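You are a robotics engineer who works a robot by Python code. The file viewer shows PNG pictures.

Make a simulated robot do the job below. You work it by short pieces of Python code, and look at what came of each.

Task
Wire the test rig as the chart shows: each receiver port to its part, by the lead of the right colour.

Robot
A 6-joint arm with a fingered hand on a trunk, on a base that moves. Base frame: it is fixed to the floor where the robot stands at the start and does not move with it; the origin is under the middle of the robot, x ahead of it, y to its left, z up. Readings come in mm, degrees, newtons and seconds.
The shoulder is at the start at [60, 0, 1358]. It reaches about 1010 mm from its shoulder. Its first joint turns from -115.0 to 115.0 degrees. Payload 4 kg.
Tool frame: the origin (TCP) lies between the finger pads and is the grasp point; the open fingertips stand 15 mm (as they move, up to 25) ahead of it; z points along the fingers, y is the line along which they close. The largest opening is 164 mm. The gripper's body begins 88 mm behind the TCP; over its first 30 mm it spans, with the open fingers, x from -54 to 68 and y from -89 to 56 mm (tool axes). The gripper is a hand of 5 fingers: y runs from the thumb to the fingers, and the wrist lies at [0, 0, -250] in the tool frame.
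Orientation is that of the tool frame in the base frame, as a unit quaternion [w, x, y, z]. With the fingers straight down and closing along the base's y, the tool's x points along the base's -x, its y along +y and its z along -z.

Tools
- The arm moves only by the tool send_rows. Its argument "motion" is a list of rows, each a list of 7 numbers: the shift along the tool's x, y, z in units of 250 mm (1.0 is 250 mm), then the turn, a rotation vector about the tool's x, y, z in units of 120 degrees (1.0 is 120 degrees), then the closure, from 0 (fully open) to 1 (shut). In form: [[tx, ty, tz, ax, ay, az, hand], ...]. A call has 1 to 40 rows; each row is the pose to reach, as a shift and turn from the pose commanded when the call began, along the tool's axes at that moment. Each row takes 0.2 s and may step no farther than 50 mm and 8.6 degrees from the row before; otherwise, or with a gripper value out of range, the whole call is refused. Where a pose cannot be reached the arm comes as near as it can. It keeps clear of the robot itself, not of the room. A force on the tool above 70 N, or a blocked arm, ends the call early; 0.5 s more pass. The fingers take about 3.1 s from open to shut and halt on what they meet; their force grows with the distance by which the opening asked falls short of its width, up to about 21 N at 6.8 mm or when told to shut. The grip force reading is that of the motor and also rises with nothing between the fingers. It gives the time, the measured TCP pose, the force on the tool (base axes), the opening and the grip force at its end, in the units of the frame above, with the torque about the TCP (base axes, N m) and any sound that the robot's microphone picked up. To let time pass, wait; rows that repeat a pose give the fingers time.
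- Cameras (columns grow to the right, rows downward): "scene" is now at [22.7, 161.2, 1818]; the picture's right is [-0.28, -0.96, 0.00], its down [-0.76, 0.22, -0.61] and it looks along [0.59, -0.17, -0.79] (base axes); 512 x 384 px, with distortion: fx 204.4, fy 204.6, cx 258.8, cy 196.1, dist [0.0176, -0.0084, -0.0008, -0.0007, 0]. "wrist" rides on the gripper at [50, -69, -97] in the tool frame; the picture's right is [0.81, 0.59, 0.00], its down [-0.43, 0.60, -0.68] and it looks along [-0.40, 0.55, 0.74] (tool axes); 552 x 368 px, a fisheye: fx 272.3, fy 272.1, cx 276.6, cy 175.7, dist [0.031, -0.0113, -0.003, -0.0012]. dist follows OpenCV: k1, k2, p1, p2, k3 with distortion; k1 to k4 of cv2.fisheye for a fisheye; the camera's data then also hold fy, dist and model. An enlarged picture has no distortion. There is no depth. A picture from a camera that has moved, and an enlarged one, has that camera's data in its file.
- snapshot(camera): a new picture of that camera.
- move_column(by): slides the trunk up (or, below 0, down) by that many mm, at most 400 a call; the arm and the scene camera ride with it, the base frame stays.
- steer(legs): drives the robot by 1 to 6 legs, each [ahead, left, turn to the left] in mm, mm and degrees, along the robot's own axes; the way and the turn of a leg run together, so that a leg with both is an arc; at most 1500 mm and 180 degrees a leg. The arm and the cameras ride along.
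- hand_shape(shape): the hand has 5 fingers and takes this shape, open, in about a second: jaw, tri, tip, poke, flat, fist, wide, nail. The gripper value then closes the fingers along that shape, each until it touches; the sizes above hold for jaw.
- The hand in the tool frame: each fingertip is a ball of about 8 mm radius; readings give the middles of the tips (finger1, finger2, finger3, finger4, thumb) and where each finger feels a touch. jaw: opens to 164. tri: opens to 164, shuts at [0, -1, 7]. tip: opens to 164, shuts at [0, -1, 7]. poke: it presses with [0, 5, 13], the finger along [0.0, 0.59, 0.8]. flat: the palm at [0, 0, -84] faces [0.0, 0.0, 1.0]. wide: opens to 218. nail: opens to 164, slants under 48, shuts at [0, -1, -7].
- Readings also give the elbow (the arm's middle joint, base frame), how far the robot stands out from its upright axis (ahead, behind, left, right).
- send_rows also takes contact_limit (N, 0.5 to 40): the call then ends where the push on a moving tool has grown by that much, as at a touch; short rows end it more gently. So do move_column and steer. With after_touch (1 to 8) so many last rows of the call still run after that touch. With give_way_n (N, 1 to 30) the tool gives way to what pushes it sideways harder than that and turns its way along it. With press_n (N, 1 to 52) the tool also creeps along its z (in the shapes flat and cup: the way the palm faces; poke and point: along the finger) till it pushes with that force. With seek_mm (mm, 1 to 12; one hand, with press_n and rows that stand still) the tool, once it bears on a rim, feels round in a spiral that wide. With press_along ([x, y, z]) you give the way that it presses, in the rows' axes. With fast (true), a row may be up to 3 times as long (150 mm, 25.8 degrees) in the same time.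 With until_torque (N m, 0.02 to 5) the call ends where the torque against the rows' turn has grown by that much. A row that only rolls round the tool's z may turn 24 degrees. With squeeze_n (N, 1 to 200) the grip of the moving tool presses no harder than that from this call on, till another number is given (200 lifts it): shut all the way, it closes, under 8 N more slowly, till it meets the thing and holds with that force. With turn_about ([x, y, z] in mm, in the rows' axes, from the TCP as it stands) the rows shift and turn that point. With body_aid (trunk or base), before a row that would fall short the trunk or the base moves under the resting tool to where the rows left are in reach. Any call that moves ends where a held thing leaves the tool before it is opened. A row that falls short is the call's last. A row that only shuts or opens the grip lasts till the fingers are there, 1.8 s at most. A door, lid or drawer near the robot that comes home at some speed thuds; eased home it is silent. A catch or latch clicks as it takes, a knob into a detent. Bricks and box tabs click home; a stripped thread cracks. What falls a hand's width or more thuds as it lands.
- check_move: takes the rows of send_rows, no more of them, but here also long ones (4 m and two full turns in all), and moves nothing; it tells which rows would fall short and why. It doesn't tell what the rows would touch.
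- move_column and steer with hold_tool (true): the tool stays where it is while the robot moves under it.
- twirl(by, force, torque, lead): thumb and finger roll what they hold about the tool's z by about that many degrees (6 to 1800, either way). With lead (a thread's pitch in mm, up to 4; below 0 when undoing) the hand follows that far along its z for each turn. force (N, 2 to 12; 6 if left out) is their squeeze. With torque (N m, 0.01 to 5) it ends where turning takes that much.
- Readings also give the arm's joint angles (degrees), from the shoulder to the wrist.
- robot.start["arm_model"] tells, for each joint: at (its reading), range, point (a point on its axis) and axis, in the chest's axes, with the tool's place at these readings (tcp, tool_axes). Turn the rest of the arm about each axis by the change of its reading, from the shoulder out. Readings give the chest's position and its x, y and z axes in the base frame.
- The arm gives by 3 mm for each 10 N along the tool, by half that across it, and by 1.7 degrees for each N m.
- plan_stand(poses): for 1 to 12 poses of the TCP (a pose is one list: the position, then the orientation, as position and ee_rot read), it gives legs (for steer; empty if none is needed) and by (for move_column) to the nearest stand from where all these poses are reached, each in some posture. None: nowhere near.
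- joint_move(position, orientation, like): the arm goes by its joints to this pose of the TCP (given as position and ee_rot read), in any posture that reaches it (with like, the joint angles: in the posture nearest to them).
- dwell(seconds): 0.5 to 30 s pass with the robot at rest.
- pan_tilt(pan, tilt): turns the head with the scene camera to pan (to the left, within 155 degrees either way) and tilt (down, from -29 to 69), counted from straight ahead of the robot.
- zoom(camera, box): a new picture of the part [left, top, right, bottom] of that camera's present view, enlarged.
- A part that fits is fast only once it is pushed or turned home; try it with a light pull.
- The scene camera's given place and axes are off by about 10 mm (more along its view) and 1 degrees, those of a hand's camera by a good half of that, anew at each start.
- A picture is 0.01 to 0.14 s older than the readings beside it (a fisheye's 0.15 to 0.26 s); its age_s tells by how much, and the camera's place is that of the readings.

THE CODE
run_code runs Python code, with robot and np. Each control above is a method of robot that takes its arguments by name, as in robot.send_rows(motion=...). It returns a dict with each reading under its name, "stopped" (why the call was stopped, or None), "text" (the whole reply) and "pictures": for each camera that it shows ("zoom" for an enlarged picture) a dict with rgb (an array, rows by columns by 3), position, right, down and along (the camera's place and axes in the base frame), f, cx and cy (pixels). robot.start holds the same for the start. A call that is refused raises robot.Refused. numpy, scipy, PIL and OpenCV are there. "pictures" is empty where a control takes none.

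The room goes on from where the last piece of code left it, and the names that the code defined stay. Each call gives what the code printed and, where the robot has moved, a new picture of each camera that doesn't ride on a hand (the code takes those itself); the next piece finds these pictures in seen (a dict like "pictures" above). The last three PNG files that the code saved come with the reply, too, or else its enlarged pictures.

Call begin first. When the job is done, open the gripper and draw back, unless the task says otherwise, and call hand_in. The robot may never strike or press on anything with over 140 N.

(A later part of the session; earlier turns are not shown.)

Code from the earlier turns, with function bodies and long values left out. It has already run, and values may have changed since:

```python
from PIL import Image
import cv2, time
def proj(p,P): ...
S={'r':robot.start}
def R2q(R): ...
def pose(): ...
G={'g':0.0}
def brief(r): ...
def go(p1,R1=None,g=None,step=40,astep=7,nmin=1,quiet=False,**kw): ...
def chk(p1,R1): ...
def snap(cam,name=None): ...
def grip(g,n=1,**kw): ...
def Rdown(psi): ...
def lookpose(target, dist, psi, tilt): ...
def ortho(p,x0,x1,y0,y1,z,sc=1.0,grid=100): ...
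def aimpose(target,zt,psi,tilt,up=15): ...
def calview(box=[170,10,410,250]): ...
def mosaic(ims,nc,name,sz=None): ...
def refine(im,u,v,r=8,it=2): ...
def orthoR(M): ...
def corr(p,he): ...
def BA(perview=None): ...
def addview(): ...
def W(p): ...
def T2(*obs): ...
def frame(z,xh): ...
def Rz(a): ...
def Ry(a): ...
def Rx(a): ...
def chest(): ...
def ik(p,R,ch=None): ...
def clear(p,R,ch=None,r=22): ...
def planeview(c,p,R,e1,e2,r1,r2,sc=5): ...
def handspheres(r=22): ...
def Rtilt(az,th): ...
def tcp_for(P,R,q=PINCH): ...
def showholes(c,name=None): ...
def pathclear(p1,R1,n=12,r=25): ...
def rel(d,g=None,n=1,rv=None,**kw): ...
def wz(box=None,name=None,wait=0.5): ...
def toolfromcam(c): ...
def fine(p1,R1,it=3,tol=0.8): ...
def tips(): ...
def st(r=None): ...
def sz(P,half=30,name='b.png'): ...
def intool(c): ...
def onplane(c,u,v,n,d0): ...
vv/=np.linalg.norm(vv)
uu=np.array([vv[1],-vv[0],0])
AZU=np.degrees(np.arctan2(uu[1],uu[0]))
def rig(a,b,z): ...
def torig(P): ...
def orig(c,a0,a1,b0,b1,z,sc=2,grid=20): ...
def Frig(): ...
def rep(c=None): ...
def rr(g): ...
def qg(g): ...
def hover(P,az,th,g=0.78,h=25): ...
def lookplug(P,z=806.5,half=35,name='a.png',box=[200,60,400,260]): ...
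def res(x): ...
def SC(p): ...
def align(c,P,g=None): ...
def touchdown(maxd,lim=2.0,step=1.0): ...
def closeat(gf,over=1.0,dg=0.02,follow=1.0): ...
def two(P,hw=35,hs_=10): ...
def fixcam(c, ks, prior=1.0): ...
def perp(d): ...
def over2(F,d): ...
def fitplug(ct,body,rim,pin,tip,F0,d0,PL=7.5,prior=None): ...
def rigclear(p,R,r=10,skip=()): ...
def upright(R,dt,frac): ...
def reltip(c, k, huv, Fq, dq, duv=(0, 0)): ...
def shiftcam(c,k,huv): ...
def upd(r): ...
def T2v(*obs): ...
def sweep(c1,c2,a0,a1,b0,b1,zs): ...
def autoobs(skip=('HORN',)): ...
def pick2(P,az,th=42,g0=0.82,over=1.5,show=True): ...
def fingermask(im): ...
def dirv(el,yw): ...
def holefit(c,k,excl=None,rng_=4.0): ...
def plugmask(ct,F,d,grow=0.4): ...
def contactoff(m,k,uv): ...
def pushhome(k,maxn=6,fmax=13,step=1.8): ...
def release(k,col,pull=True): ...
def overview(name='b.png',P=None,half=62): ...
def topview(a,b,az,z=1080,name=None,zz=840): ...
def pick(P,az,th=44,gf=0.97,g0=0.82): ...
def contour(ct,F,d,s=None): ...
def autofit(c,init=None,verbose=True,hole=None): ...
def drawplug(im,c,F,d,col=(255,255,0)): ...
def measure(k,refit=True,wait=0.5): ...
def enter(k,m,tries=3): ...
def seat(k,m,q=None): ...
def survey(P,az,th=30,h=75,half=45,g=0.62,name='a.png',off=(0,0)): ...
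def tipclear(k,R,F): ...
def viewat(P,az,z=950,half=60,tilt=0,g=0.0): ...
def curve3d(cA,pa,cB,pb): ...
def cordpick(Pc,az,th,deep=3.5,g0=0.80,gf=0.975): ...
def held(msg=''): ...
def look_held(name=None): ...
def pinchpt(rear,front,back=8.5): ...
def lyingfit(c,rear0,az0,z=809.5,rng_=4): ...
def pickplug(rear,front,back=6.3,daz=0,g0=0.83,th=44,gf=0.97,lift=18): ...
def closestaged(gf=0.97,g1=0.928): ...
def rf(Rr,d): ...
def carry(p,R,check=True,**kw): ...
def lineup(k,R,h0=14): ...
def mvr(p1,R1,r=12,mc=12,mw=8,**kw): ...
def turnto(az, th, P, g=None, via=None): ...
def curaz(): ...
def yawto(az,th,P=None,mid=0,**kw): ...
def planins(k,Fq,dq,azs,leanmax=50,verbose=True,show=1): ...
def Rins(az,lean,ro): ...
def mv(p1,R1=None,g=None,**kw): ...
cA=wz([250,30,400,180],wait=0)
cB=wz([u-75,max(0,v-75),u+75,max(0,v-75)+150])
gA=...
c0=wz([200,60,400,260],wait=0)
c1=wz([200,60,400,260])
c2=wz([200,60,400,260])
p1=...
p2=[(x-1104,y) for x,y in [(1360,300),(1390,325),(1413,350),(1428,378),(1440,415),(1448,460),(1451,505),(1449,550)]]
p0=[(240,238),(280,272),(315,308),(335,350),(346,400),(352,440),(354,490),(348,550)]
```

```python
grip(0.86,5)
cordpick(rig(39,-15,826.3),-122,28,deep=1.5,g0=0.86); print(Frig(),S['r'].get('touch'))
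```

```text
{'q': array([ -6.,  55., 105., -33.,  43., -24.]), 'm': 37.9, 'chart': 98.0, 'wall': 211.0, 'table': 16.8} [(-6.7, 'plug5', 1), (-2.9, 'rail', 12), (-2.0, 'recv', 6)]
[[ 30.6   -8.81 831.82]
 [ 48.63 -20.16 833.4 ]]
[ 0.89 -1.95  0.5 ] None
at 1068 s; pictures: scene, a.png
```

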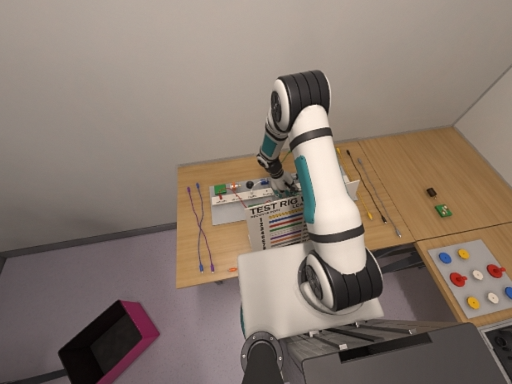

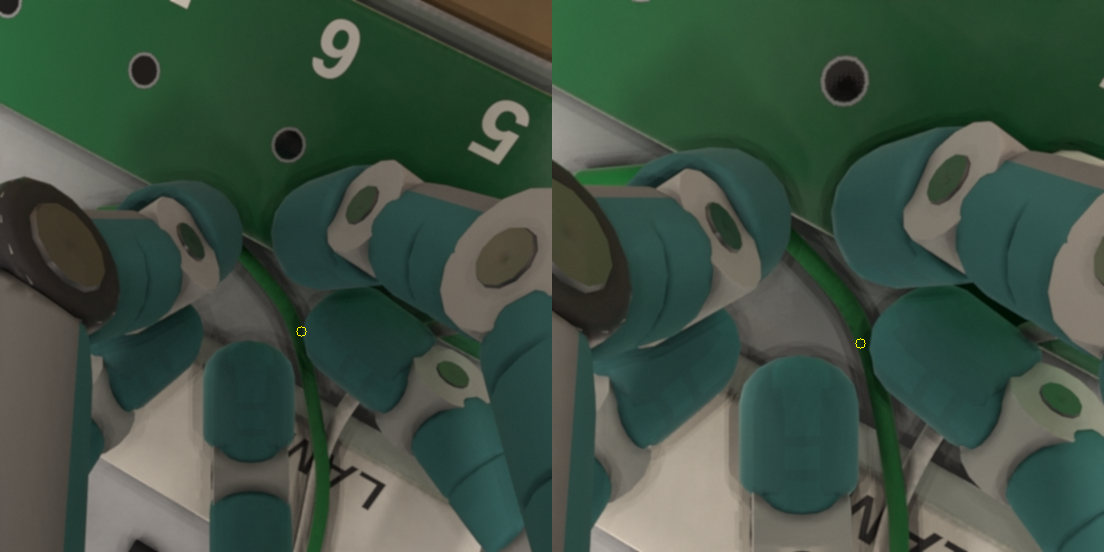

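```python
rel([0,0,30],n=3); print(Frig())
out=[]
for (a,b,z,caz) in ((34,-22,824.5,-112),(37,-18,825.4,-122),(40,-13,826.5,-131),(44,-8.6,828,-135)):
  for sh in (0,2,4):
    for az0 in (caz,caz+180):
      for da in (-25,-15,0,15,25):
        for th in (10,20,30,40):
          az=az0+da; R=Rtilt(AZU+az,th); p=tcp_for(rig(a+sh,b,z-0.5),R,qg(0.88)); c_=clear(p,R,r=18)
          if c_ is None or c_['m']<5 or c_['chart']<20: continue
          rc=rigclear(p,R,18); out.append((rc[0][0]-abs(da)*0.05-sh*0.3,a+sh,b,az,da,th,rc))
out.sort(key=lambda o:-o[0])
for o in out[:12]: print(o)
```

```text
[ 0.3  -0.48  0.5 ]
(1.3, 40, -13, -131, 0, 40, [(1.3, 'recv', 6), (1.7, 'rail', 12), (2.7, 'plug5', 1)])
(1.15, 40, -13, -146, -15, 40, [(1.9, 'rail', 13), (3.4, 'recv', 6), (3.9, 'plug5', 0)])
(0.75, 44, -8.6, -160, -25, 40, [(2.0, 'rail', 12), (5.7, 'recv', 0), (10.0, 'plug5', 0)])
(0.6499999999999999, 40, -13, -156, -25, 40, [(1.9, 'rail', 13), (4.2, 'recv', 0), (5.2, 'plug5', 0)])
(0.6499999999999999, 40, -13, -146, -15, 30, [(1.4, 'recv', 0), (2.5, 'plug5', 0), (3.6, 'rail', 12)])
(0.6499999999999999, 44, -8.6, -160, -25, 30, [(1.9, 'rail', 12), (2.9, 'recv', 0), (8.2, 'plug5', 0)])
(0.35, 42, -13, -146, -15, 40, [(1.7, 'rail', 12), (4.2, 'recv', 0), (5.9, 'plug5', 0)])
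(0.1499999999999999, 40, -13, -156, -25, 30, [(1.4, 'recv', 0), (3.5, 'plug5', 0), (5.2, 'rail', 12)])
(0.04999999999999993, 42, -13, -156, -25, 40, [(1.9, 'rail', 13), (4.2, 'recv', 0), (7.2, 'plug5', 0)])
(0.04999999999999993, 42, -13, -146, -15, 30, [(1.4, 'recv', 0), (1.6, 'rail', 12), (4.5, 'plug5', 0)])
(-0.35, 44, -8.6, -150, -15, 40, [(0.4, 'rail', 12), (5.7, 'recv', 0), (8.4, 'plug5', 0)])
(-0.45, 44, -8.6, -150, -15, 30, [(0.3, 'rail', 12), (2.9, 'recv', 0), (6.7, 'plug5', 0)])
at 1069 s; pictures: scene
```

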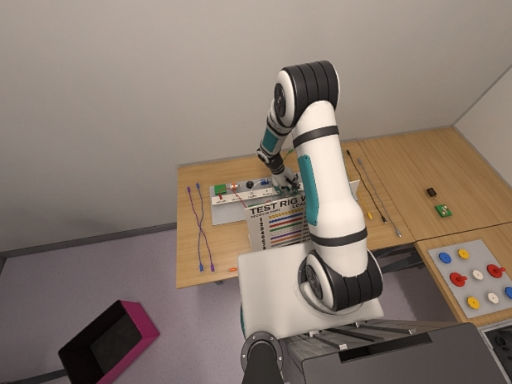

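```python
grip(0.88,2)
cordpick(rig(41,-12,827),-140,36,deep=1.0,g0=0.88); print(Frig(),S['r'].get('touch'))
```

```text
{'q': array([ -6.,  61.,  93., -23.,  59., -17.]), 'm': 22.2, 'chart': 104.0, 'wall': 159.0, 'table': 16.4} [(-3.5, 'rail', 12), (-1.0, 'plug5', 0), (4.2, 'recv', 0)]
[[ 34.75  -2.58 829.88]
 [ 47.93 -18.93 830.31]]
[-1.87 -0.09  6.  ] [None, None, [-14.4, 25.2, 5.5], None, None]
at 1077 s; pictures: scene, a.png
```

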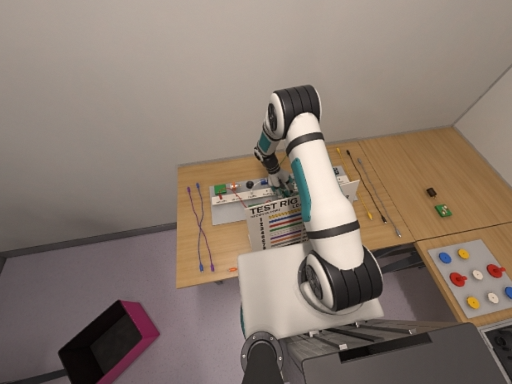

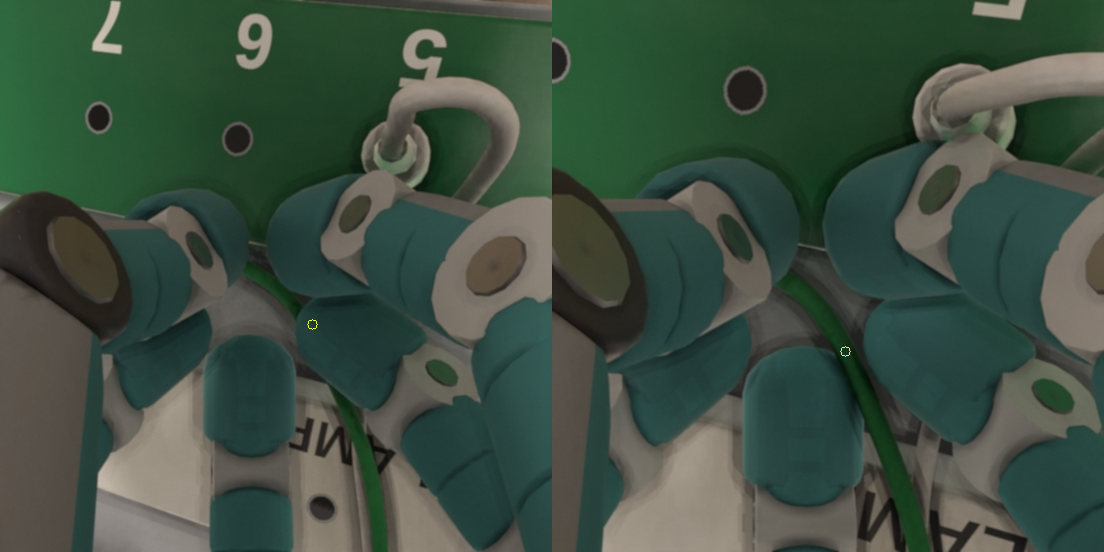

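```python
rel(-uu*2+[0,0,1.0],n=2)
closeat(0.98,over=0.5); held(); print(Frig())
c1=wz([200,60,400,260])
rel([0,0,25],n=5); held(); print(Frig())
c2=wz([150,20,450,320]); mosaic([c1['rgb'],c2['rgb']],2,'a.png')
```

```text
gap 10.3 ff 20.9 f2 [5.3 7.6 3.9] f3 [-4.9  4.5  1.2]
[ 0.77 -0.69  1.8 ]
 gap 6.3 ff 0.0 f2 [ 8.2 11.2  7.5] f3 [-6.7  9.6  5.8]
[-1.23 -0.44 -0.2 ]
at 1083 s; pictures: scene, a.png
```

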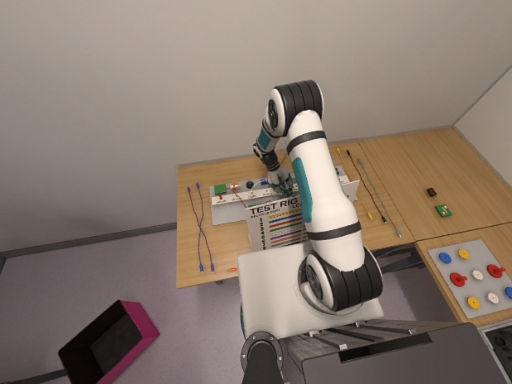

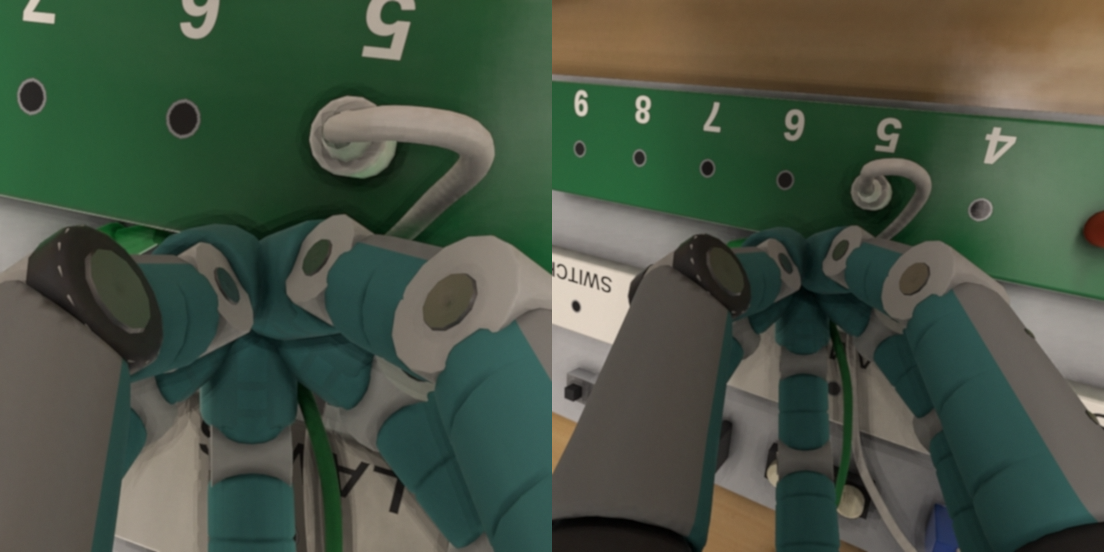

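```python
rel([0,0,45],n=5); held(); print(Frig())
c2=wz([120,0,480,360]); Image.fromarray(c2['rgb']).save('a.png'); overview(P=rig(150,-30,850),half=50)
```

```text
gap 6.5 ff 8.8 f2 [7.5 9.  5.1] f3 [-4.9  7.   5.5]
[ 0.01 -0.41  0.5 ]
at 1085 s; pictures: scene, a.png, b.png
```

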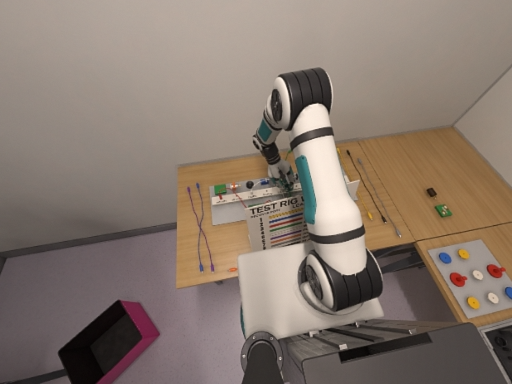

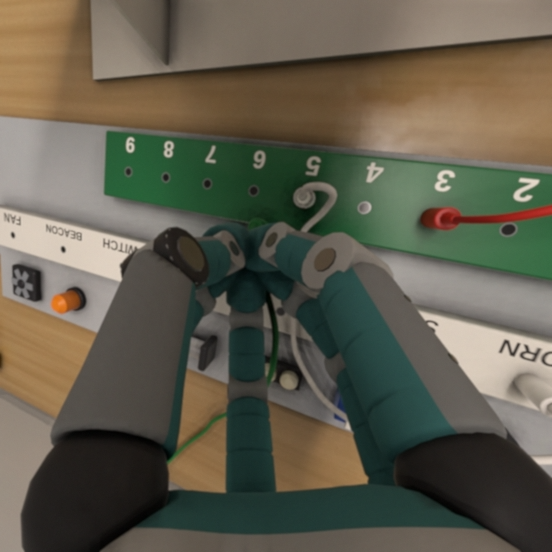

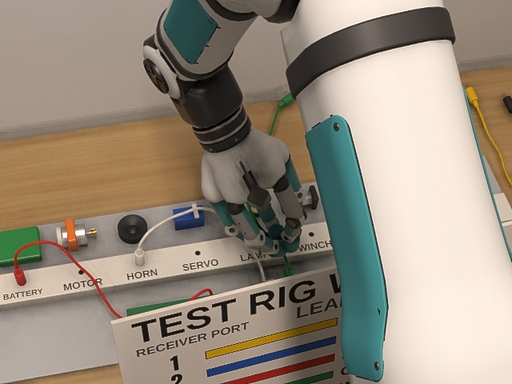

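```python
def cmv(P,az,th,**kw):
    R=Rtilt(AZU+az,th); kw.setdefault('step',30); kw.setdefault('astep',6); r=mv(tcp_for(P,R,qg(0.98)),R,**kw); held(); return r
cmv(rig(45,0,965),-150,10)
cmv(rig(60,110,975),180,5)
cmv(rig(130,190,975),130,5)
cmv(rig(225,250,960),80,15)
overview(P=rig(200,100,850),half=62); c=wz([120,0,480,360],wait=0); Image.fromarray(c['rgb']).save('a.png')
```

```text
gap 3.1 ff 0.0 f2 [7.2 9.9 7.7] f3 [-6.1  9.2  6.8]
 gap 3.0 ff 0.1 f2 [ 5.4 10.2  8.2] f3 [-6.1  9.2  6.8]
 gap 3.0 ff 0.1 f2 [ 5.4 10.2  8.2] f3 [-6.1  9.2  6.8]
 gap 3.0 ff 0.0 f2 [ 5.4 10.2  8.2] f3 [-6.1  9.2  6.8]
at 1093 s; pictures: scene, b.png, a.png
```

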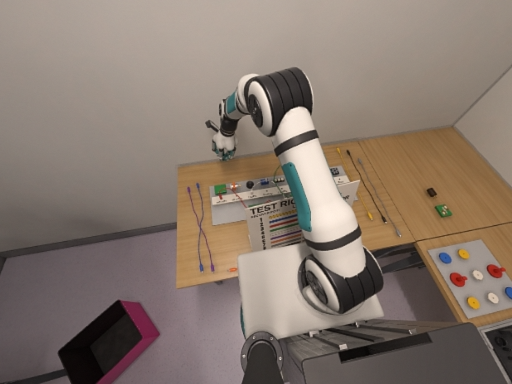

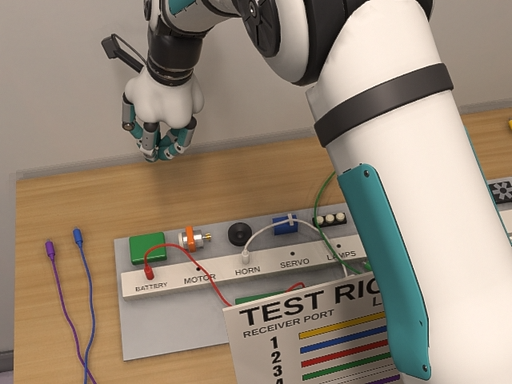

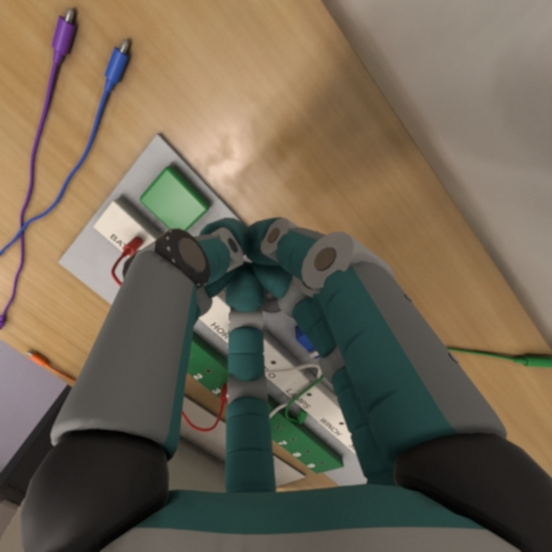

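```python
yawto(-90,10,rig(180,60,1050))
c=topview(160,-40,-90,z=1080)
im=orig(c,-60,360,-300,200,815,2.2,20); Image.fromarray(im).save('a.png'); cA=c
```

```text
at 1105 s; pictures: scene, a.png
```

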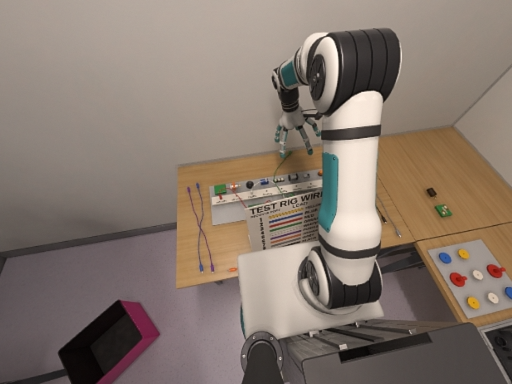

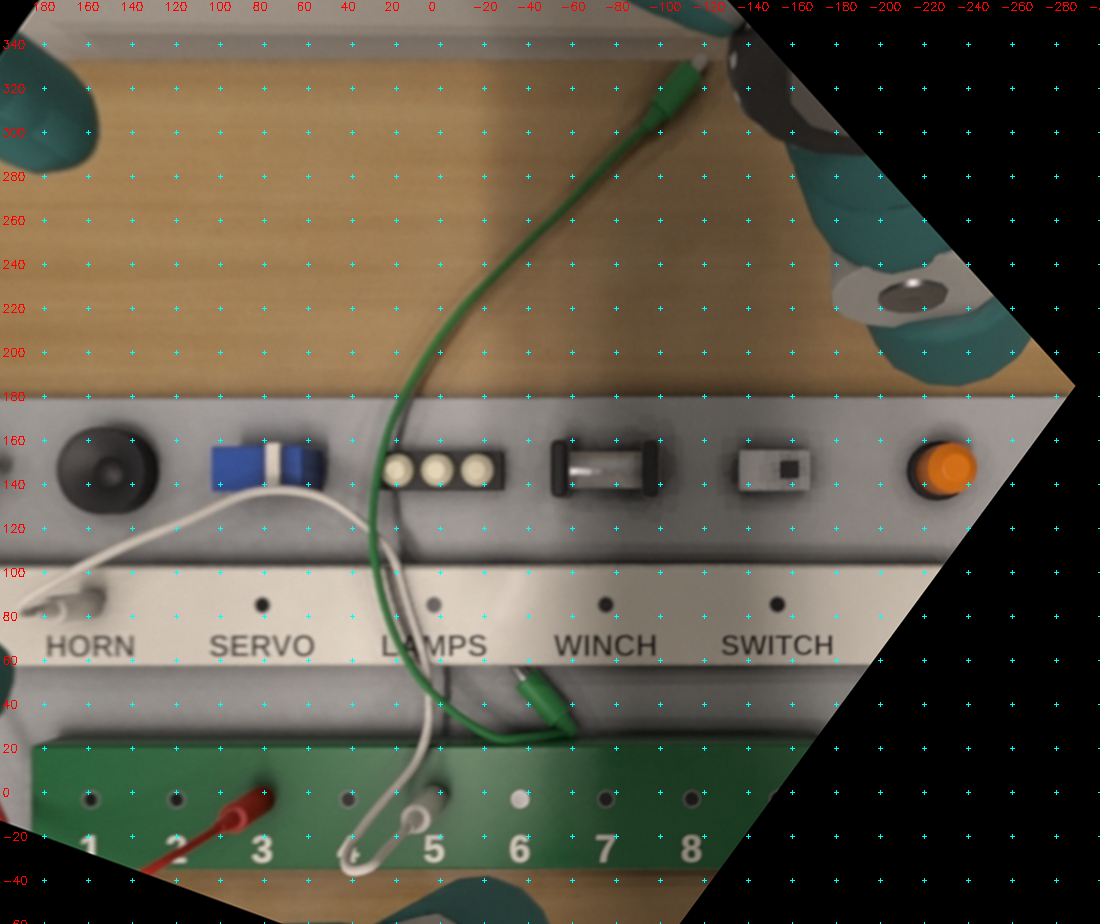

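```python
P=rig(317,-106,809.5)
for az in (-30,-40,-50):
    for th in (44,52,60,66):
        R=Rtilt(AZU+az,th); p=tcp_for(P,R,qg(0.79)); print(az,th,clear(p,R,r=28),rigclear(p,R,28)[0])
```

```text
-30 44 {'q': array([   5.,   68.,   84., -128.,   21.,  -32.]), 'm': 36.5, 'chart': 152.0, 'wall': -1.0, 'table': -0.7} (62.8, 'plate', 9)
-30 52 {'q': array([   4.,   70.,   86., -140.,   32.,  -19.]), 'm': 24.3, 'chart': 141.0, 'wall': 1.0, 'table': -0.9} (49.4, 'winch', 30)
-30 60 {'q': array([   3.,   73.,   88., -145.,   43.,  -13.]), 'm': 19.1, 'chart': 126.0, 'wall': 4.0, 'table': -1.3} (34.5, 'winch', 30)
-30 66 {'q': array([   2.,   75.,   87., -147.,   51.,  -10.]), 'm': 17.0, 'chart': 117.0, 'wall': 6.0, 'table': -7.2} (23.9, 'winch', 31)
-40 44 {'q': array([   2.,   70.,   80., -106.,   26.,  -44.]), 'm': 55.2, 'chart': 146.0, 'wall': -4.0, 'table': -0.7} (63.2, 'plate', 9)
-40 52 {'q': array([   1.,   71.,   82., -120.,   35.,  -29.]), 'm': 44.3, 'chart': 139.0, 'wall': -1.0, 'table': -0.9} (56.0, 'winch', 30)
-40 60 {'q': array([  -1.,   74.,   83., -127.,   44.,  -21.]), 'm': 36.8, 'chart': 128.0, 'wall': 2.0, 'table': -1.3} (42.4, 'winch', 30)
-40 66 {'q': array([  -2.,   77.,   82., -130.,   51.,  -17.]), 'm': 29.6, 'chart': 116.0, 'wall': 4.0, 'table': -7.2} (33.1, 'winch', 30)
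-50 44 {'q': array([  0.,  72.,  75., -89.,  32., -51.]), 'm': 49.3, 'chart': 138.0, 'wall': -12.0, 'table': -0.7} (65.5, 'plate', 9)
-50 52 {'q': array([  -2.,   74.,   77., -102.,   39.,  -38.]), 'm': 42.3, 'chart': 130.0, 'wall': -6.0, 'table': -0.9} (61.8, 'plate', 10)
-50 60 {'q': array([  -3.,   77.,   77., -109.,   47.,  -29.]), 'm': 34.0, 'chart': 118.0, 'wall': -1.0, 'table': -1.3} (53.2, 'winch', 30)
-50 66 {'q': array([  -5.,   79.,   76., -113.,   53.,  -25.]), 'm': 27.6, 'chart': 105.0, 'wall': 2.0, 'table': -7.2} (45.0, 'servo', 32)
at 1105 s; pictures: none, as the robot has not moved
```

```python
grip(0.62,8)
P=rig(197,419,809.5)
for az in (-15,-5,5):
    for th in (30,44,58):
        R=Rtilt(AZU+az,th); p=tcp_for(P,R,qg(0.79)); print(az,th,clear(p,R,r=28),rigclear(p,R,28)[0])
mv(rig(190,200,1040),Rtilt(AZU-50,20))
mv(rig(190,400,980),Rtilt(AZU-20,30))
c=survey(P,-10,g=0.55,th=35)
```

```text
-15 30 {'q': array([-42.,  72.,  69., -51.,  32., -82.]), 'm': 48.5, 'chart': 150.0, 'wall': 105.0, 'table': -0.2} (42.8, 'plate', 0)
-15 44 {'q': array([-46.,  73.,  73., -79.,  38., -52.]), 'm': 43.0, 'chart': 149.0, 'wall': 117.0, 'table': -0.7} (40.5, 'plate', 9)
-15 58 {'q': array([-50.,  77.,  73., -94.,  50., -36.]), 'm': 31.1, 'chart': 135.0, 'wall': 125.0, 'table': -1.1} (37.5, 'plate', 9)
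-5 30 {'q': array([-41.,  70.,  73., -55.,  26., -86.]), 'm': 55.5, 'chart': 158.0, 'wall': 103.0, 'table': -0.2} (38.1, 'plate', 9)
-5 44 {'q': array([-44.,  70.,  79., -93.,  32., -47.]), 'm': 49.4, 'chart': 147.0, 'wall': 115.0, 'table': -0.7} (31.3, 'plate', 9)
-5 58 {'q': array([ -48.,   74.,   81., -110.,   46.,  -28.]), 'm': 35.5, 'chart': 133.0, 'wall': 124.0, 'table': -1.1} (26.9, 'plate', 9)
5 30 {'q': array([-39.,  68.,  76., -60.,  19., -92.]), 'm': 62.2, 'chart': 158.0, 'wall': 103.0, 'table': -0.2} (32.2, 'plate', 9)
5 44 {'q': array([ -42.,   68.,   84., -111.,   26.,  -39.]), 'm': 53.1, 'chart': 138.0, 'wall': 115.0, 'table': -0.7} (23.3, 'plate', 9)
5 58 {'q': array([ -45.,   72.,   87., -128.,   43.,  -20.]), 'm': 36.3, 'chart': 117.0, 'wall': 124.0, 'table': -1.1} (17.3, 'plate', 9)
at 1115 s; pictures: scene, a.png
```

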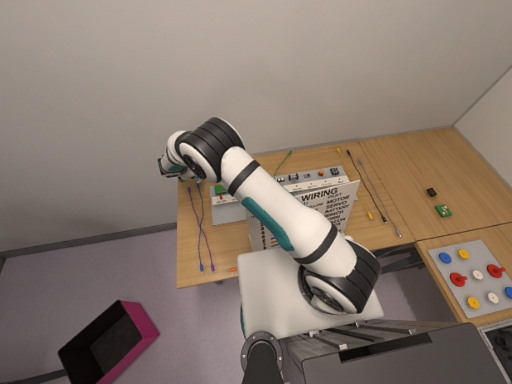

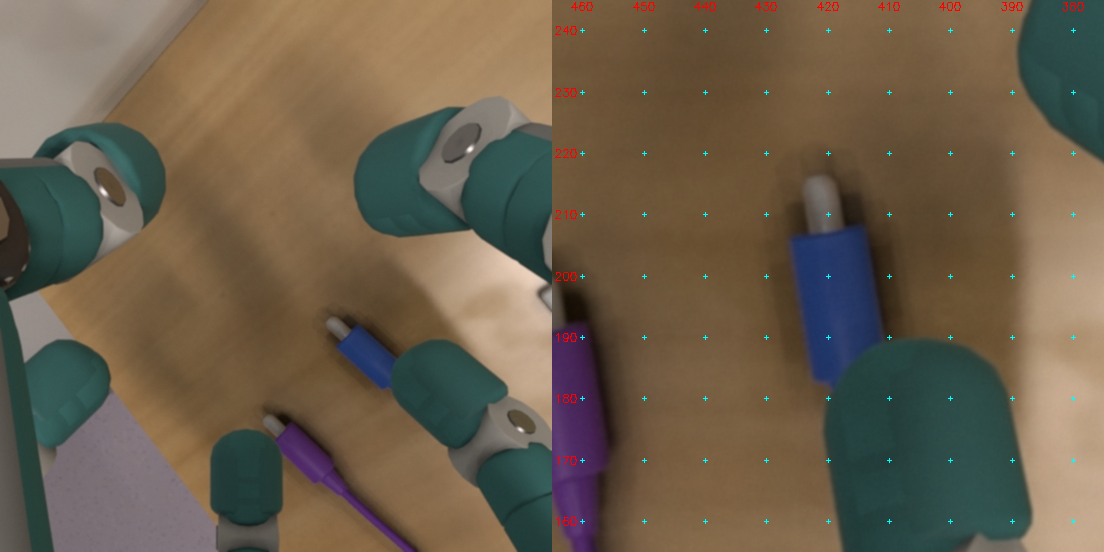

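```python
def straddle(rear,front,fwd=6,th=56,daz=0,g0=0.72,z=809.5,mw=6):
    P,az=pinchpt(rear,front,-fwd); P[2]=z; R=Rtilt(AZU+az+daz,th); p=tcp_for(P,R,qg(g0)); cl=clear(p,R,r=rr(g0)); rc=rigclear(p,R,rr(g0)); print('pinch',torig(P),'az',round(az,1),cl,rc)
    assert cl and cl['m']>2 and cl['chart']>15 and cl['wall']>mw and rc[0][0]>-0.5
    grip(g0,3); mv(tcp_for(P+[0,0,22],R,qg(g0)),R,mw=mw)
    c=wz([200,60,400,260]); p,R_=toolfromcam(c); p=(p+pose()[0])/2; d=P-(p+R_@qg(g0)); rel([d[0],d[1],d[2]+7],n=2)
    stp=touchdown(15,2.0); tz=tips()[1:3,2]; tc=S['r'].get('touch'); print('touch',bool(stp),tz,tc)
    r0=rig(rear[0],rear[1],z)
    for it in range(3):
        c=wz([220,90,380,250],wait=0 if it==0 else 0.5); p,R_=toolfromcam(c); mid=p+R_@qg(g0)
        Rr,d,sc=lyingfit(c,r0,AZU+az,z=mid[2]-0.5); e=Rr+fwd*d-mid; e[2]=0; lat=e@np.array([-d[1],d[0],0]); ax=e@d
        im0=drawplug(c['rgb'].copy(),c,Rr+24*d,d); cv2.circle(im0,tuple(proj(c,mid).astype(int).tolist()),4,(255,255,0),1)
        print(f'fit score {sc:.0f} along {ax:.1f} lateral {lat:.1f} az {np.degrees(np.arctan2(d[1],d[0]))-AZU:.0f} mid z {mid[2]:.1f}')
        if sc<12 or np.linalg.norm(e)>8 or tz.mean()>z+3: Image.fromarray(im0).save('a.png'); raise RuntimeError('check the picture')
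        if abs(ax)<1.0 and abs(lat)<1.5 or it==2: break
        rel(e+[0,0,1.5]); touchdown(4,1.5,0.7); tz=tips()[1:3,2]
    Image.fromarray(im0).save('a.png'); return im0
im0=straddle((183,416.5),(207,420),fwd=6,th=56)
```

```text
pinch [188.94 417.37 809.5 ] az 8.3 {'q': array([ -44.,   70.,   90., -133.,   40.,  -18.]), 'm': 31.0, 'chart': 115.0, 'wall': 127.0, 'table': 1.4} [(13.5, 'plate', 9), (28.9, 'battery', 9), (32.4, 'rail', 10)]
touch True [811.02 811.14] [None, None, [-28.7, 45.0, -3.2], None, None]
fit score 38 along -1.5 lateral -1.5 az 9 mid z 812.1
fit score 39 along 1.0 lateral -0.3 az 9 mid z 811.1
at 1125 s; pictures: scene, a.png
```

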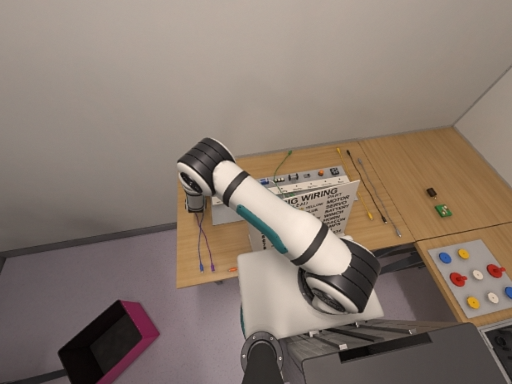

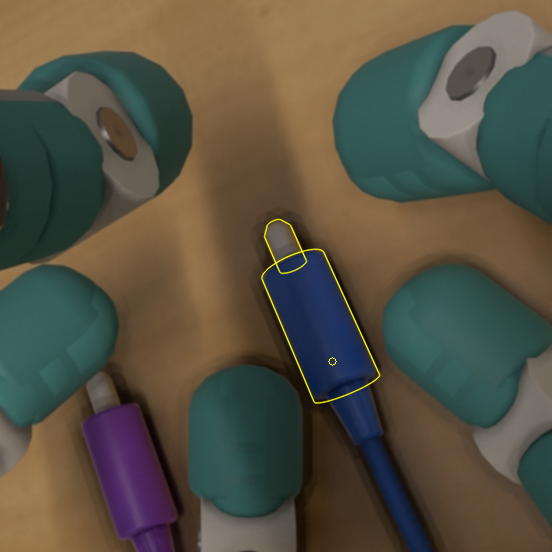

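```python
p,R=pose(); mid=p+R@qg(0.72); R2=Rtilt(AZU+9,47)
go(tcp_for(mid+[0,0,1],R2,qg(0.72)),R2,quiet=True,nmin=3)
s=touchdown(7,1.5,0.7); print(s,tips()[1:3,2],S['r'].get('touch'))
p,R=pose(); y=R[:,1]; yh=np.array([y[0],y[1],0]); k=0.81*83; dg=0.775-0.72
rel(yh*k*dg+[0,0,0.6],g=0.775,n=4); upd(robot.dwell(seconds=0.5)); held('stage1')
rel([0,0,y[2]*k*dg+1.5],n=2); touchdown(4.5,1.3,0.6); print('tips z',tips()[1:3,2],S['r'].get('touch'),S['r']['mean force'])
c1=wz([220,90,380,250],wait=0)
G['g']=1.0; upd(robot.send_rows(motion=[[0,0,0,0,0,0,1.0]]*4,squeeze_n=6)); held('shut'); print(S['r']['fingertips'],S['r'].get('touch'),Frig())
c2=wz([220,90,380,250]); mosaic([c1['rgb'],c2['rgb']],2,'a.png')
```

```text
stopped in row 6: the force on the tool changed by as much as was asked; the commanded pose now lies on the row's line, as far along as the tool got [809.49 810.1 ] [None, [17.8, 32.0, 11.2], None, None, None]
stage1 gap 37.0 ff 0.0 f2 [15.8 20.4  6.2] f3 [-15.4  21.1   5.9]
tips z [808.66 808.38] [None, [14.9, 29.5, 11.3], [-15.3, 28.3, 11.9], None, None] [-0.12, -0.35, 2.06]
shut gap 0.0 ff 6.0 f2 [10.7  8.7  9.7] f3 [-7.2  6.2 11.5]
[[10.0, -2.4, 8.3], [10.7, 8.7, 9.7], [-7.2, 6.2, 11.5], [-10.1, -4.3, 11.4], [0.2, -5.9, 8.0]] [None, [7.9, 7.3, 13.7], None, None, None] [-0.22 -0.05  0.4 ]
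at 1138 s; pictures: scene, a.png
```

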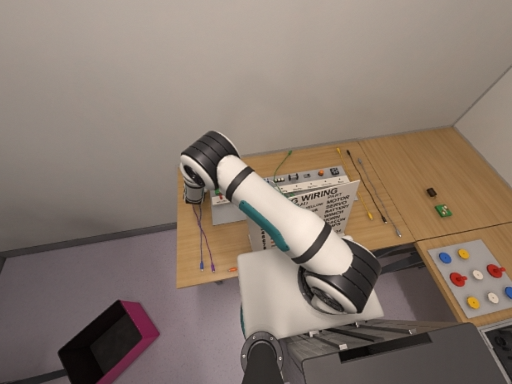

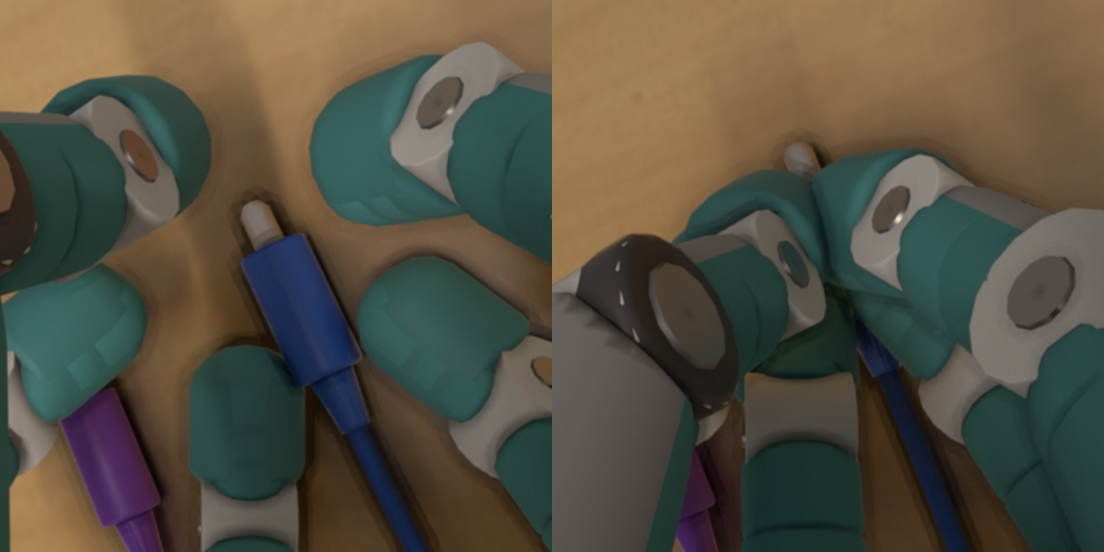

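```python
rel([0,0,12],n=4); held(); print(S['r'].get('touch')); c1=wz([220,90,380,250])
upd(robot.dwell(seconds=4)); held(); c2=wz([220,90,380,250],wait=0); mosaic([c1['rgb'],c2['rgb']],2,'a.png')
```

```text
gap 0.0 ff 6.4 f2 [10.7  8.7  9.7] f3 [-7.2  6.2 11.5]
[None, [7.8, 8.7, 14.0], None, None, None]
 gap 0.0 ff 5.9 f2 [10.7  8.7  9.7] f3 [-7.2  6.2 11.5]
at 1146 s; pictures: scene, a.png
```

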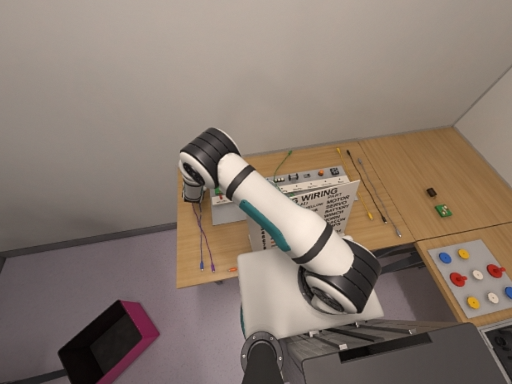

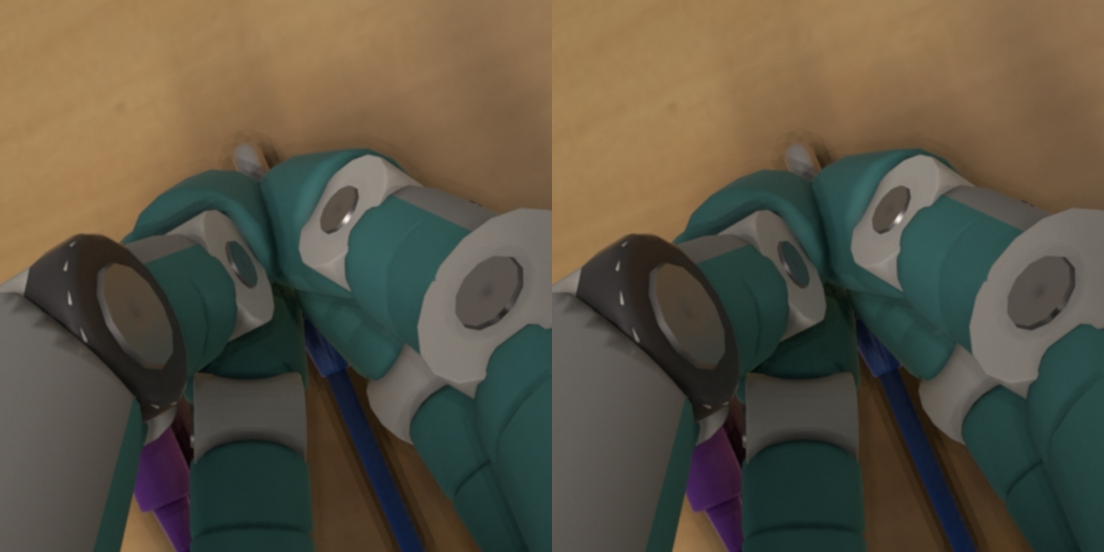

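```python
ca=wz([265,110,335,180],wait=0); cb=wz([275,150,345,220],wait=0); cc=wz([270,170,390,290],wait=0)
ims=[]
for c in (ca,cb,cc):
    ct=intool(c); im=np.clip(c['rgb'].astype(float)*1.5,0,255).astype(np.uint8).copy()
    for t in S['r']['fingertips']:
        t=np.array(t); uv=proj(ct,t); r_=8*ct['f']/((t-ct['position'])@ct['along']); cv2.circle(im,tuple(uv.astype(int).tolist()),int(r_),(255,255,0),1)
    ims.append(im)
mosaic(ims,3,'a.png')
```

```text
at 1148 s; pictures: a.png
```

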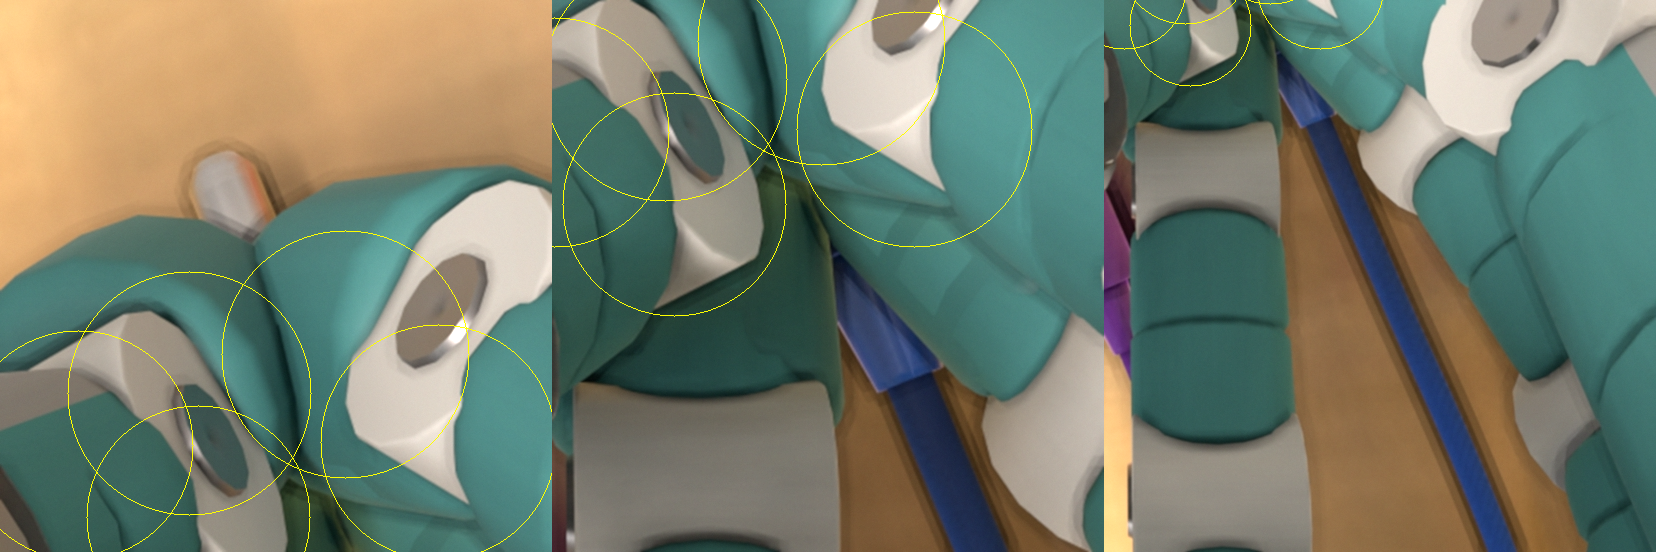

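```python
QP=np.array([1.5,8.0,12.0])
def amv(P,az,th,q=None,**kw):
    R=Rtilt(AZU+az,th); kw.setdefault('step',30); kw.setdefault('astep',6); r=mv(np.array(P)-R@(QP if q is None else q),R,**kw); return r
for az,th in ((9,47),(-20,20),(-45,0),(-60,-20),(-60,-43)):
    R=Rtilt(AZU+az,th); print(az,th,clear(rig(200,425,865)-R@QP,R,r=12),rigclear(rig(200,425,835)-R@QP,R,12)[0])
for az,th in ((9,0),(9,-20),(9,-43),(-10,-43)):
    R=Rtilt(AZU+az,th); print(az,th,clear(rig(170,425,865)-R@QP,R,r=12))
```

```text
9 47 {'q': array([ -43.,   61.,   92., -120.,   28.,  -32.]), 'm': 43.6, 'chart': 145.0, 'wall': 137.0, 'table': 59.2} (51.1, 'rail', 10)
-20 20 {'q': array([ -40.,   67.,   66.,  -27.,   40., -101.]), 'm': 40.6, 'chart': 171.0, 'wall': 116.0, 'table': 61.1} (67.5, 'plate', 0)
-45 0 {'q': array([ -34.,   74.,   48.,    0.,   57., -102.]), 'm': 23.7, 'chart': 134.0, 'wall': 91.0, 'table': 62.0} (62.2, 'plate', 0)
-60 -20 {'q': array([ -27.,   76.,   47.,   23.,   60., -106.]), 'm': 21.0, 'chart': 122.0, 'wall': 57.0, 'table': 54.9} (54.7, 'battery', 3)
-60 -43 {'q': array([ -20.,   89.,   32.,   44.,   75., -119.]), 'm': 6.0, 'chart': 59.0, 'wall': 13.0, 'table': 47.0} (36.4, 'battery', 3)
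9 0 {'q': array([ -36.,   70.,   57.,    0.,   53., -154.]), 'm': 18.0, 'chart': 154.0, 'wall': 77.0, 'table': 62.0}
9 -20 None
9 -43 None
-10 -43 None
at 1148 s; pictures: none, as the robot has not moved
```

```python
def hpic(): return wz([260,110,370,220],wait=0.5)
ims=[hpic()['rgb']]
amv(rig(190,420,880),9,47); upd(robot.move_column(by=70)); ims.append(hpic()['rgb']); held()
amv(rig(200,425,1000),0,47); ims.append(hpic()['rgb']); held(); print(chest(),clear(*pose()))
mosaic(ims,3,'a.png'); overview(P=rig(0,420,850),half=62)
```

```text
gap 0.0 ff 6.6 f2 [10.7  8.7  9.7] f3 [-7.2  6.2 11.5]
 gap 0.0 ff 6.2 f2 [10.7  8.7  9.7] f3 [-7.2  6.2 11.5]
(array([ 208.6,   27. , 1323.2]), 12.2) {'q': array([-45.,  54.,  93., -97.,  31., -49.]), 'm': 50.2, 'chart': 222.0, 'wall': 132.0, 'table': 188.9}
at 1157 s; pictures: scene, a.png, b.png
```

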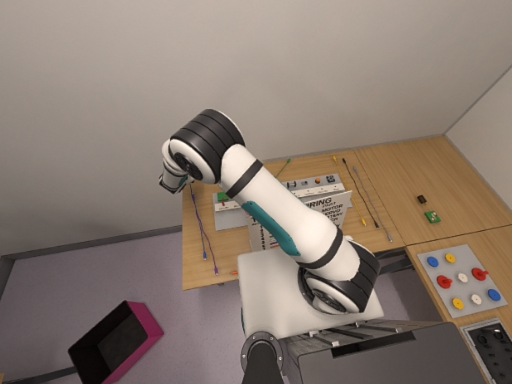

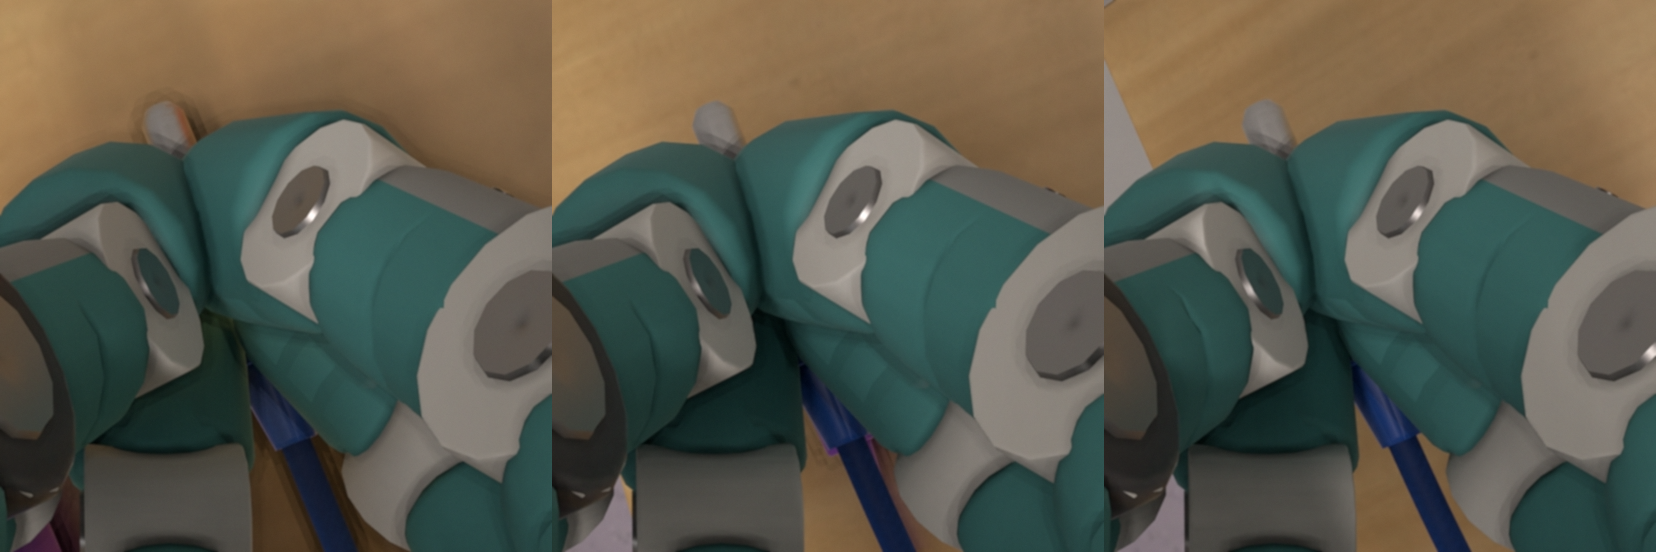

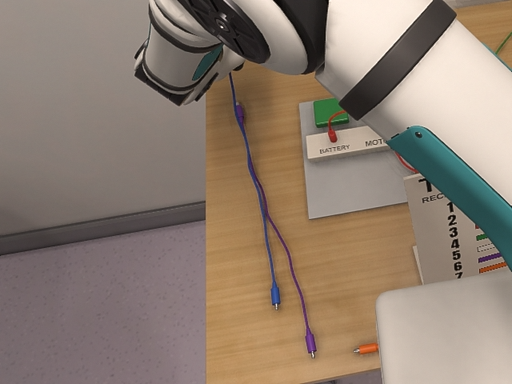

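```python
upd(robot.move_column(by=80)); ims=[hpic()['rgb']]
amv(rig(220,430,1160),-10,40,step=20); ims.append(hpic()['rgb'])
amv(rig(240,430,1230),-20,30,step=15); ims.append(hpic()['rgb']); held(); print(chest(),clear(*pose()))
mosaic(ims,3,'a.png'); overview(P=rig(150,420,900),half=70)
```

```text
>> heard: thud
 gap 0.0 ff 6.1 f2 [ 7.3 10.   9.9] f3 [-3.2  5.8  9.6]
(array([ 208.9,   27.1, 1400.6]), 12.2) {'q': array([ -41.,   50.,   65.,  -33.,   54., -102.]), 'm': 27.2, 'chart': 337.0, 'wall': 77.0, 'table': 422.2}
at 1167 s; pictures: scene, a.png, b.png
```

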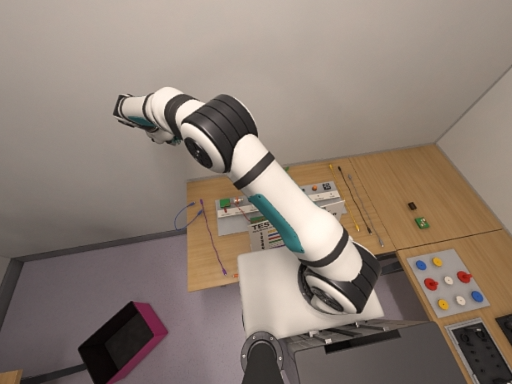

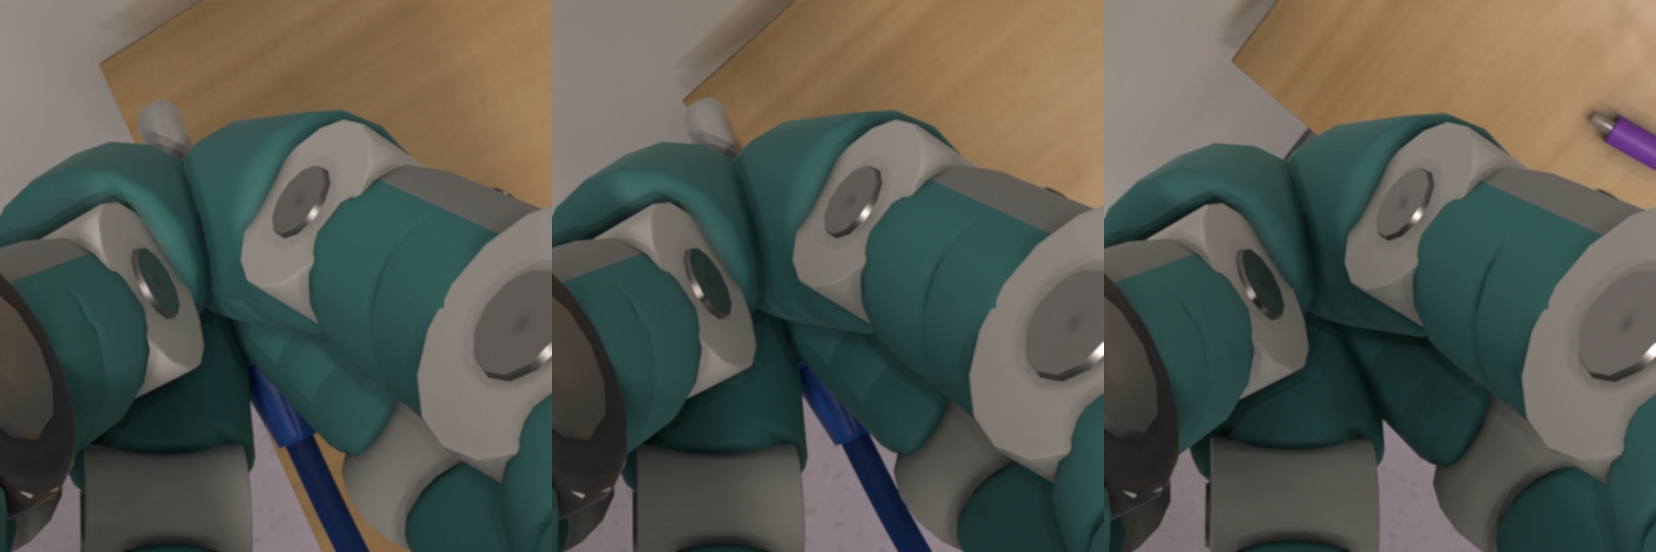

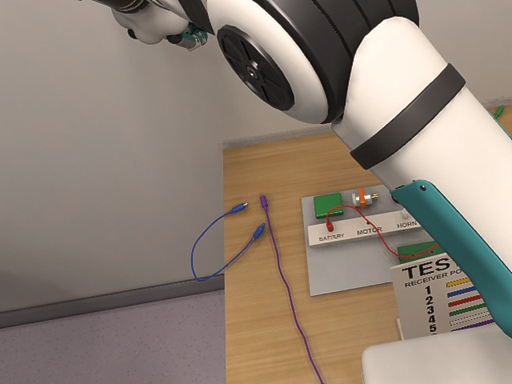

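```python
upd(robot.send_rows(motion=[[0,0,0,0,0,0,0.5]]*3,squeeze_n=200)); G['g']=0.5
mv(rig(200,400,1100),Rtilt(AZU-50,10)); upd(robot.move_column(by=-100))
c=topview(150,470,-50,z=1020)
im=orig(c,0,300,340,640,809,3,20); Image.fromarray(im).save('a.png'); Image.fromarray(c['rgb']).save('b.png')
```

```text
Traceback (most recent call last):
  File "code191", line 3, in <module>
    c=topview(150,470,-50,z=1020)
  File "code105", line 3, in topview
    p,R=aimpose(rig(a,b,830),z,AZU+az-90,18,up=14); mv(p,R,g=0.0); c=wz([165,0,425,260])
                                                    ~~^^^^^^^^^^^
  File "code166", line 4, in mv
    r=_mv0(p1,R1,g,**kw); p,R=pose(); e=np.linalg.norm(p-p1); ea=np.degrees(Rot.from_matrix(R.T@R1).magnitude())
  File "code28", line 15, in mv
    if c is None or c['m']<1.5 or c['chart']<mc or c['wall']<mw or c['table']<mt: raise RuntimeError(f'unsafe path {c}')
                                                                                  ^^^^^^^^^^^^^^^^^^^^^^^^^^^^^^^^^^^^^^
RuntimeError: unsafe path {'m': 1.2, 'chart': 198.0, 'wall': 37.0, 'table': 172.7}
at 1175 s; pictures: scene
```

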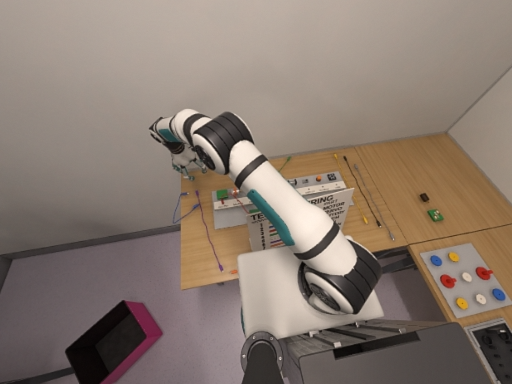

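```python
rel(-vv*150+[0,0,30],n=5)
r=upd(robot.steer(legs=[[0,150,0]])); print(r['stopped'],r['robot x, y, heading'],chest())
c=topview(150,470,-40,z=1020)
im=orig(c,0,300,340,640,809,3,20); Image.fromarray(im).save('a.png'); Image.fromarray(c['rgb']).save('b.png')
```

```text
None [176.4, 169.9, 12.2] (array([ 178.4,  172.7, 1304.1]), 12.2)
at 1183 s; pictures: scene, a.png, b.png
```

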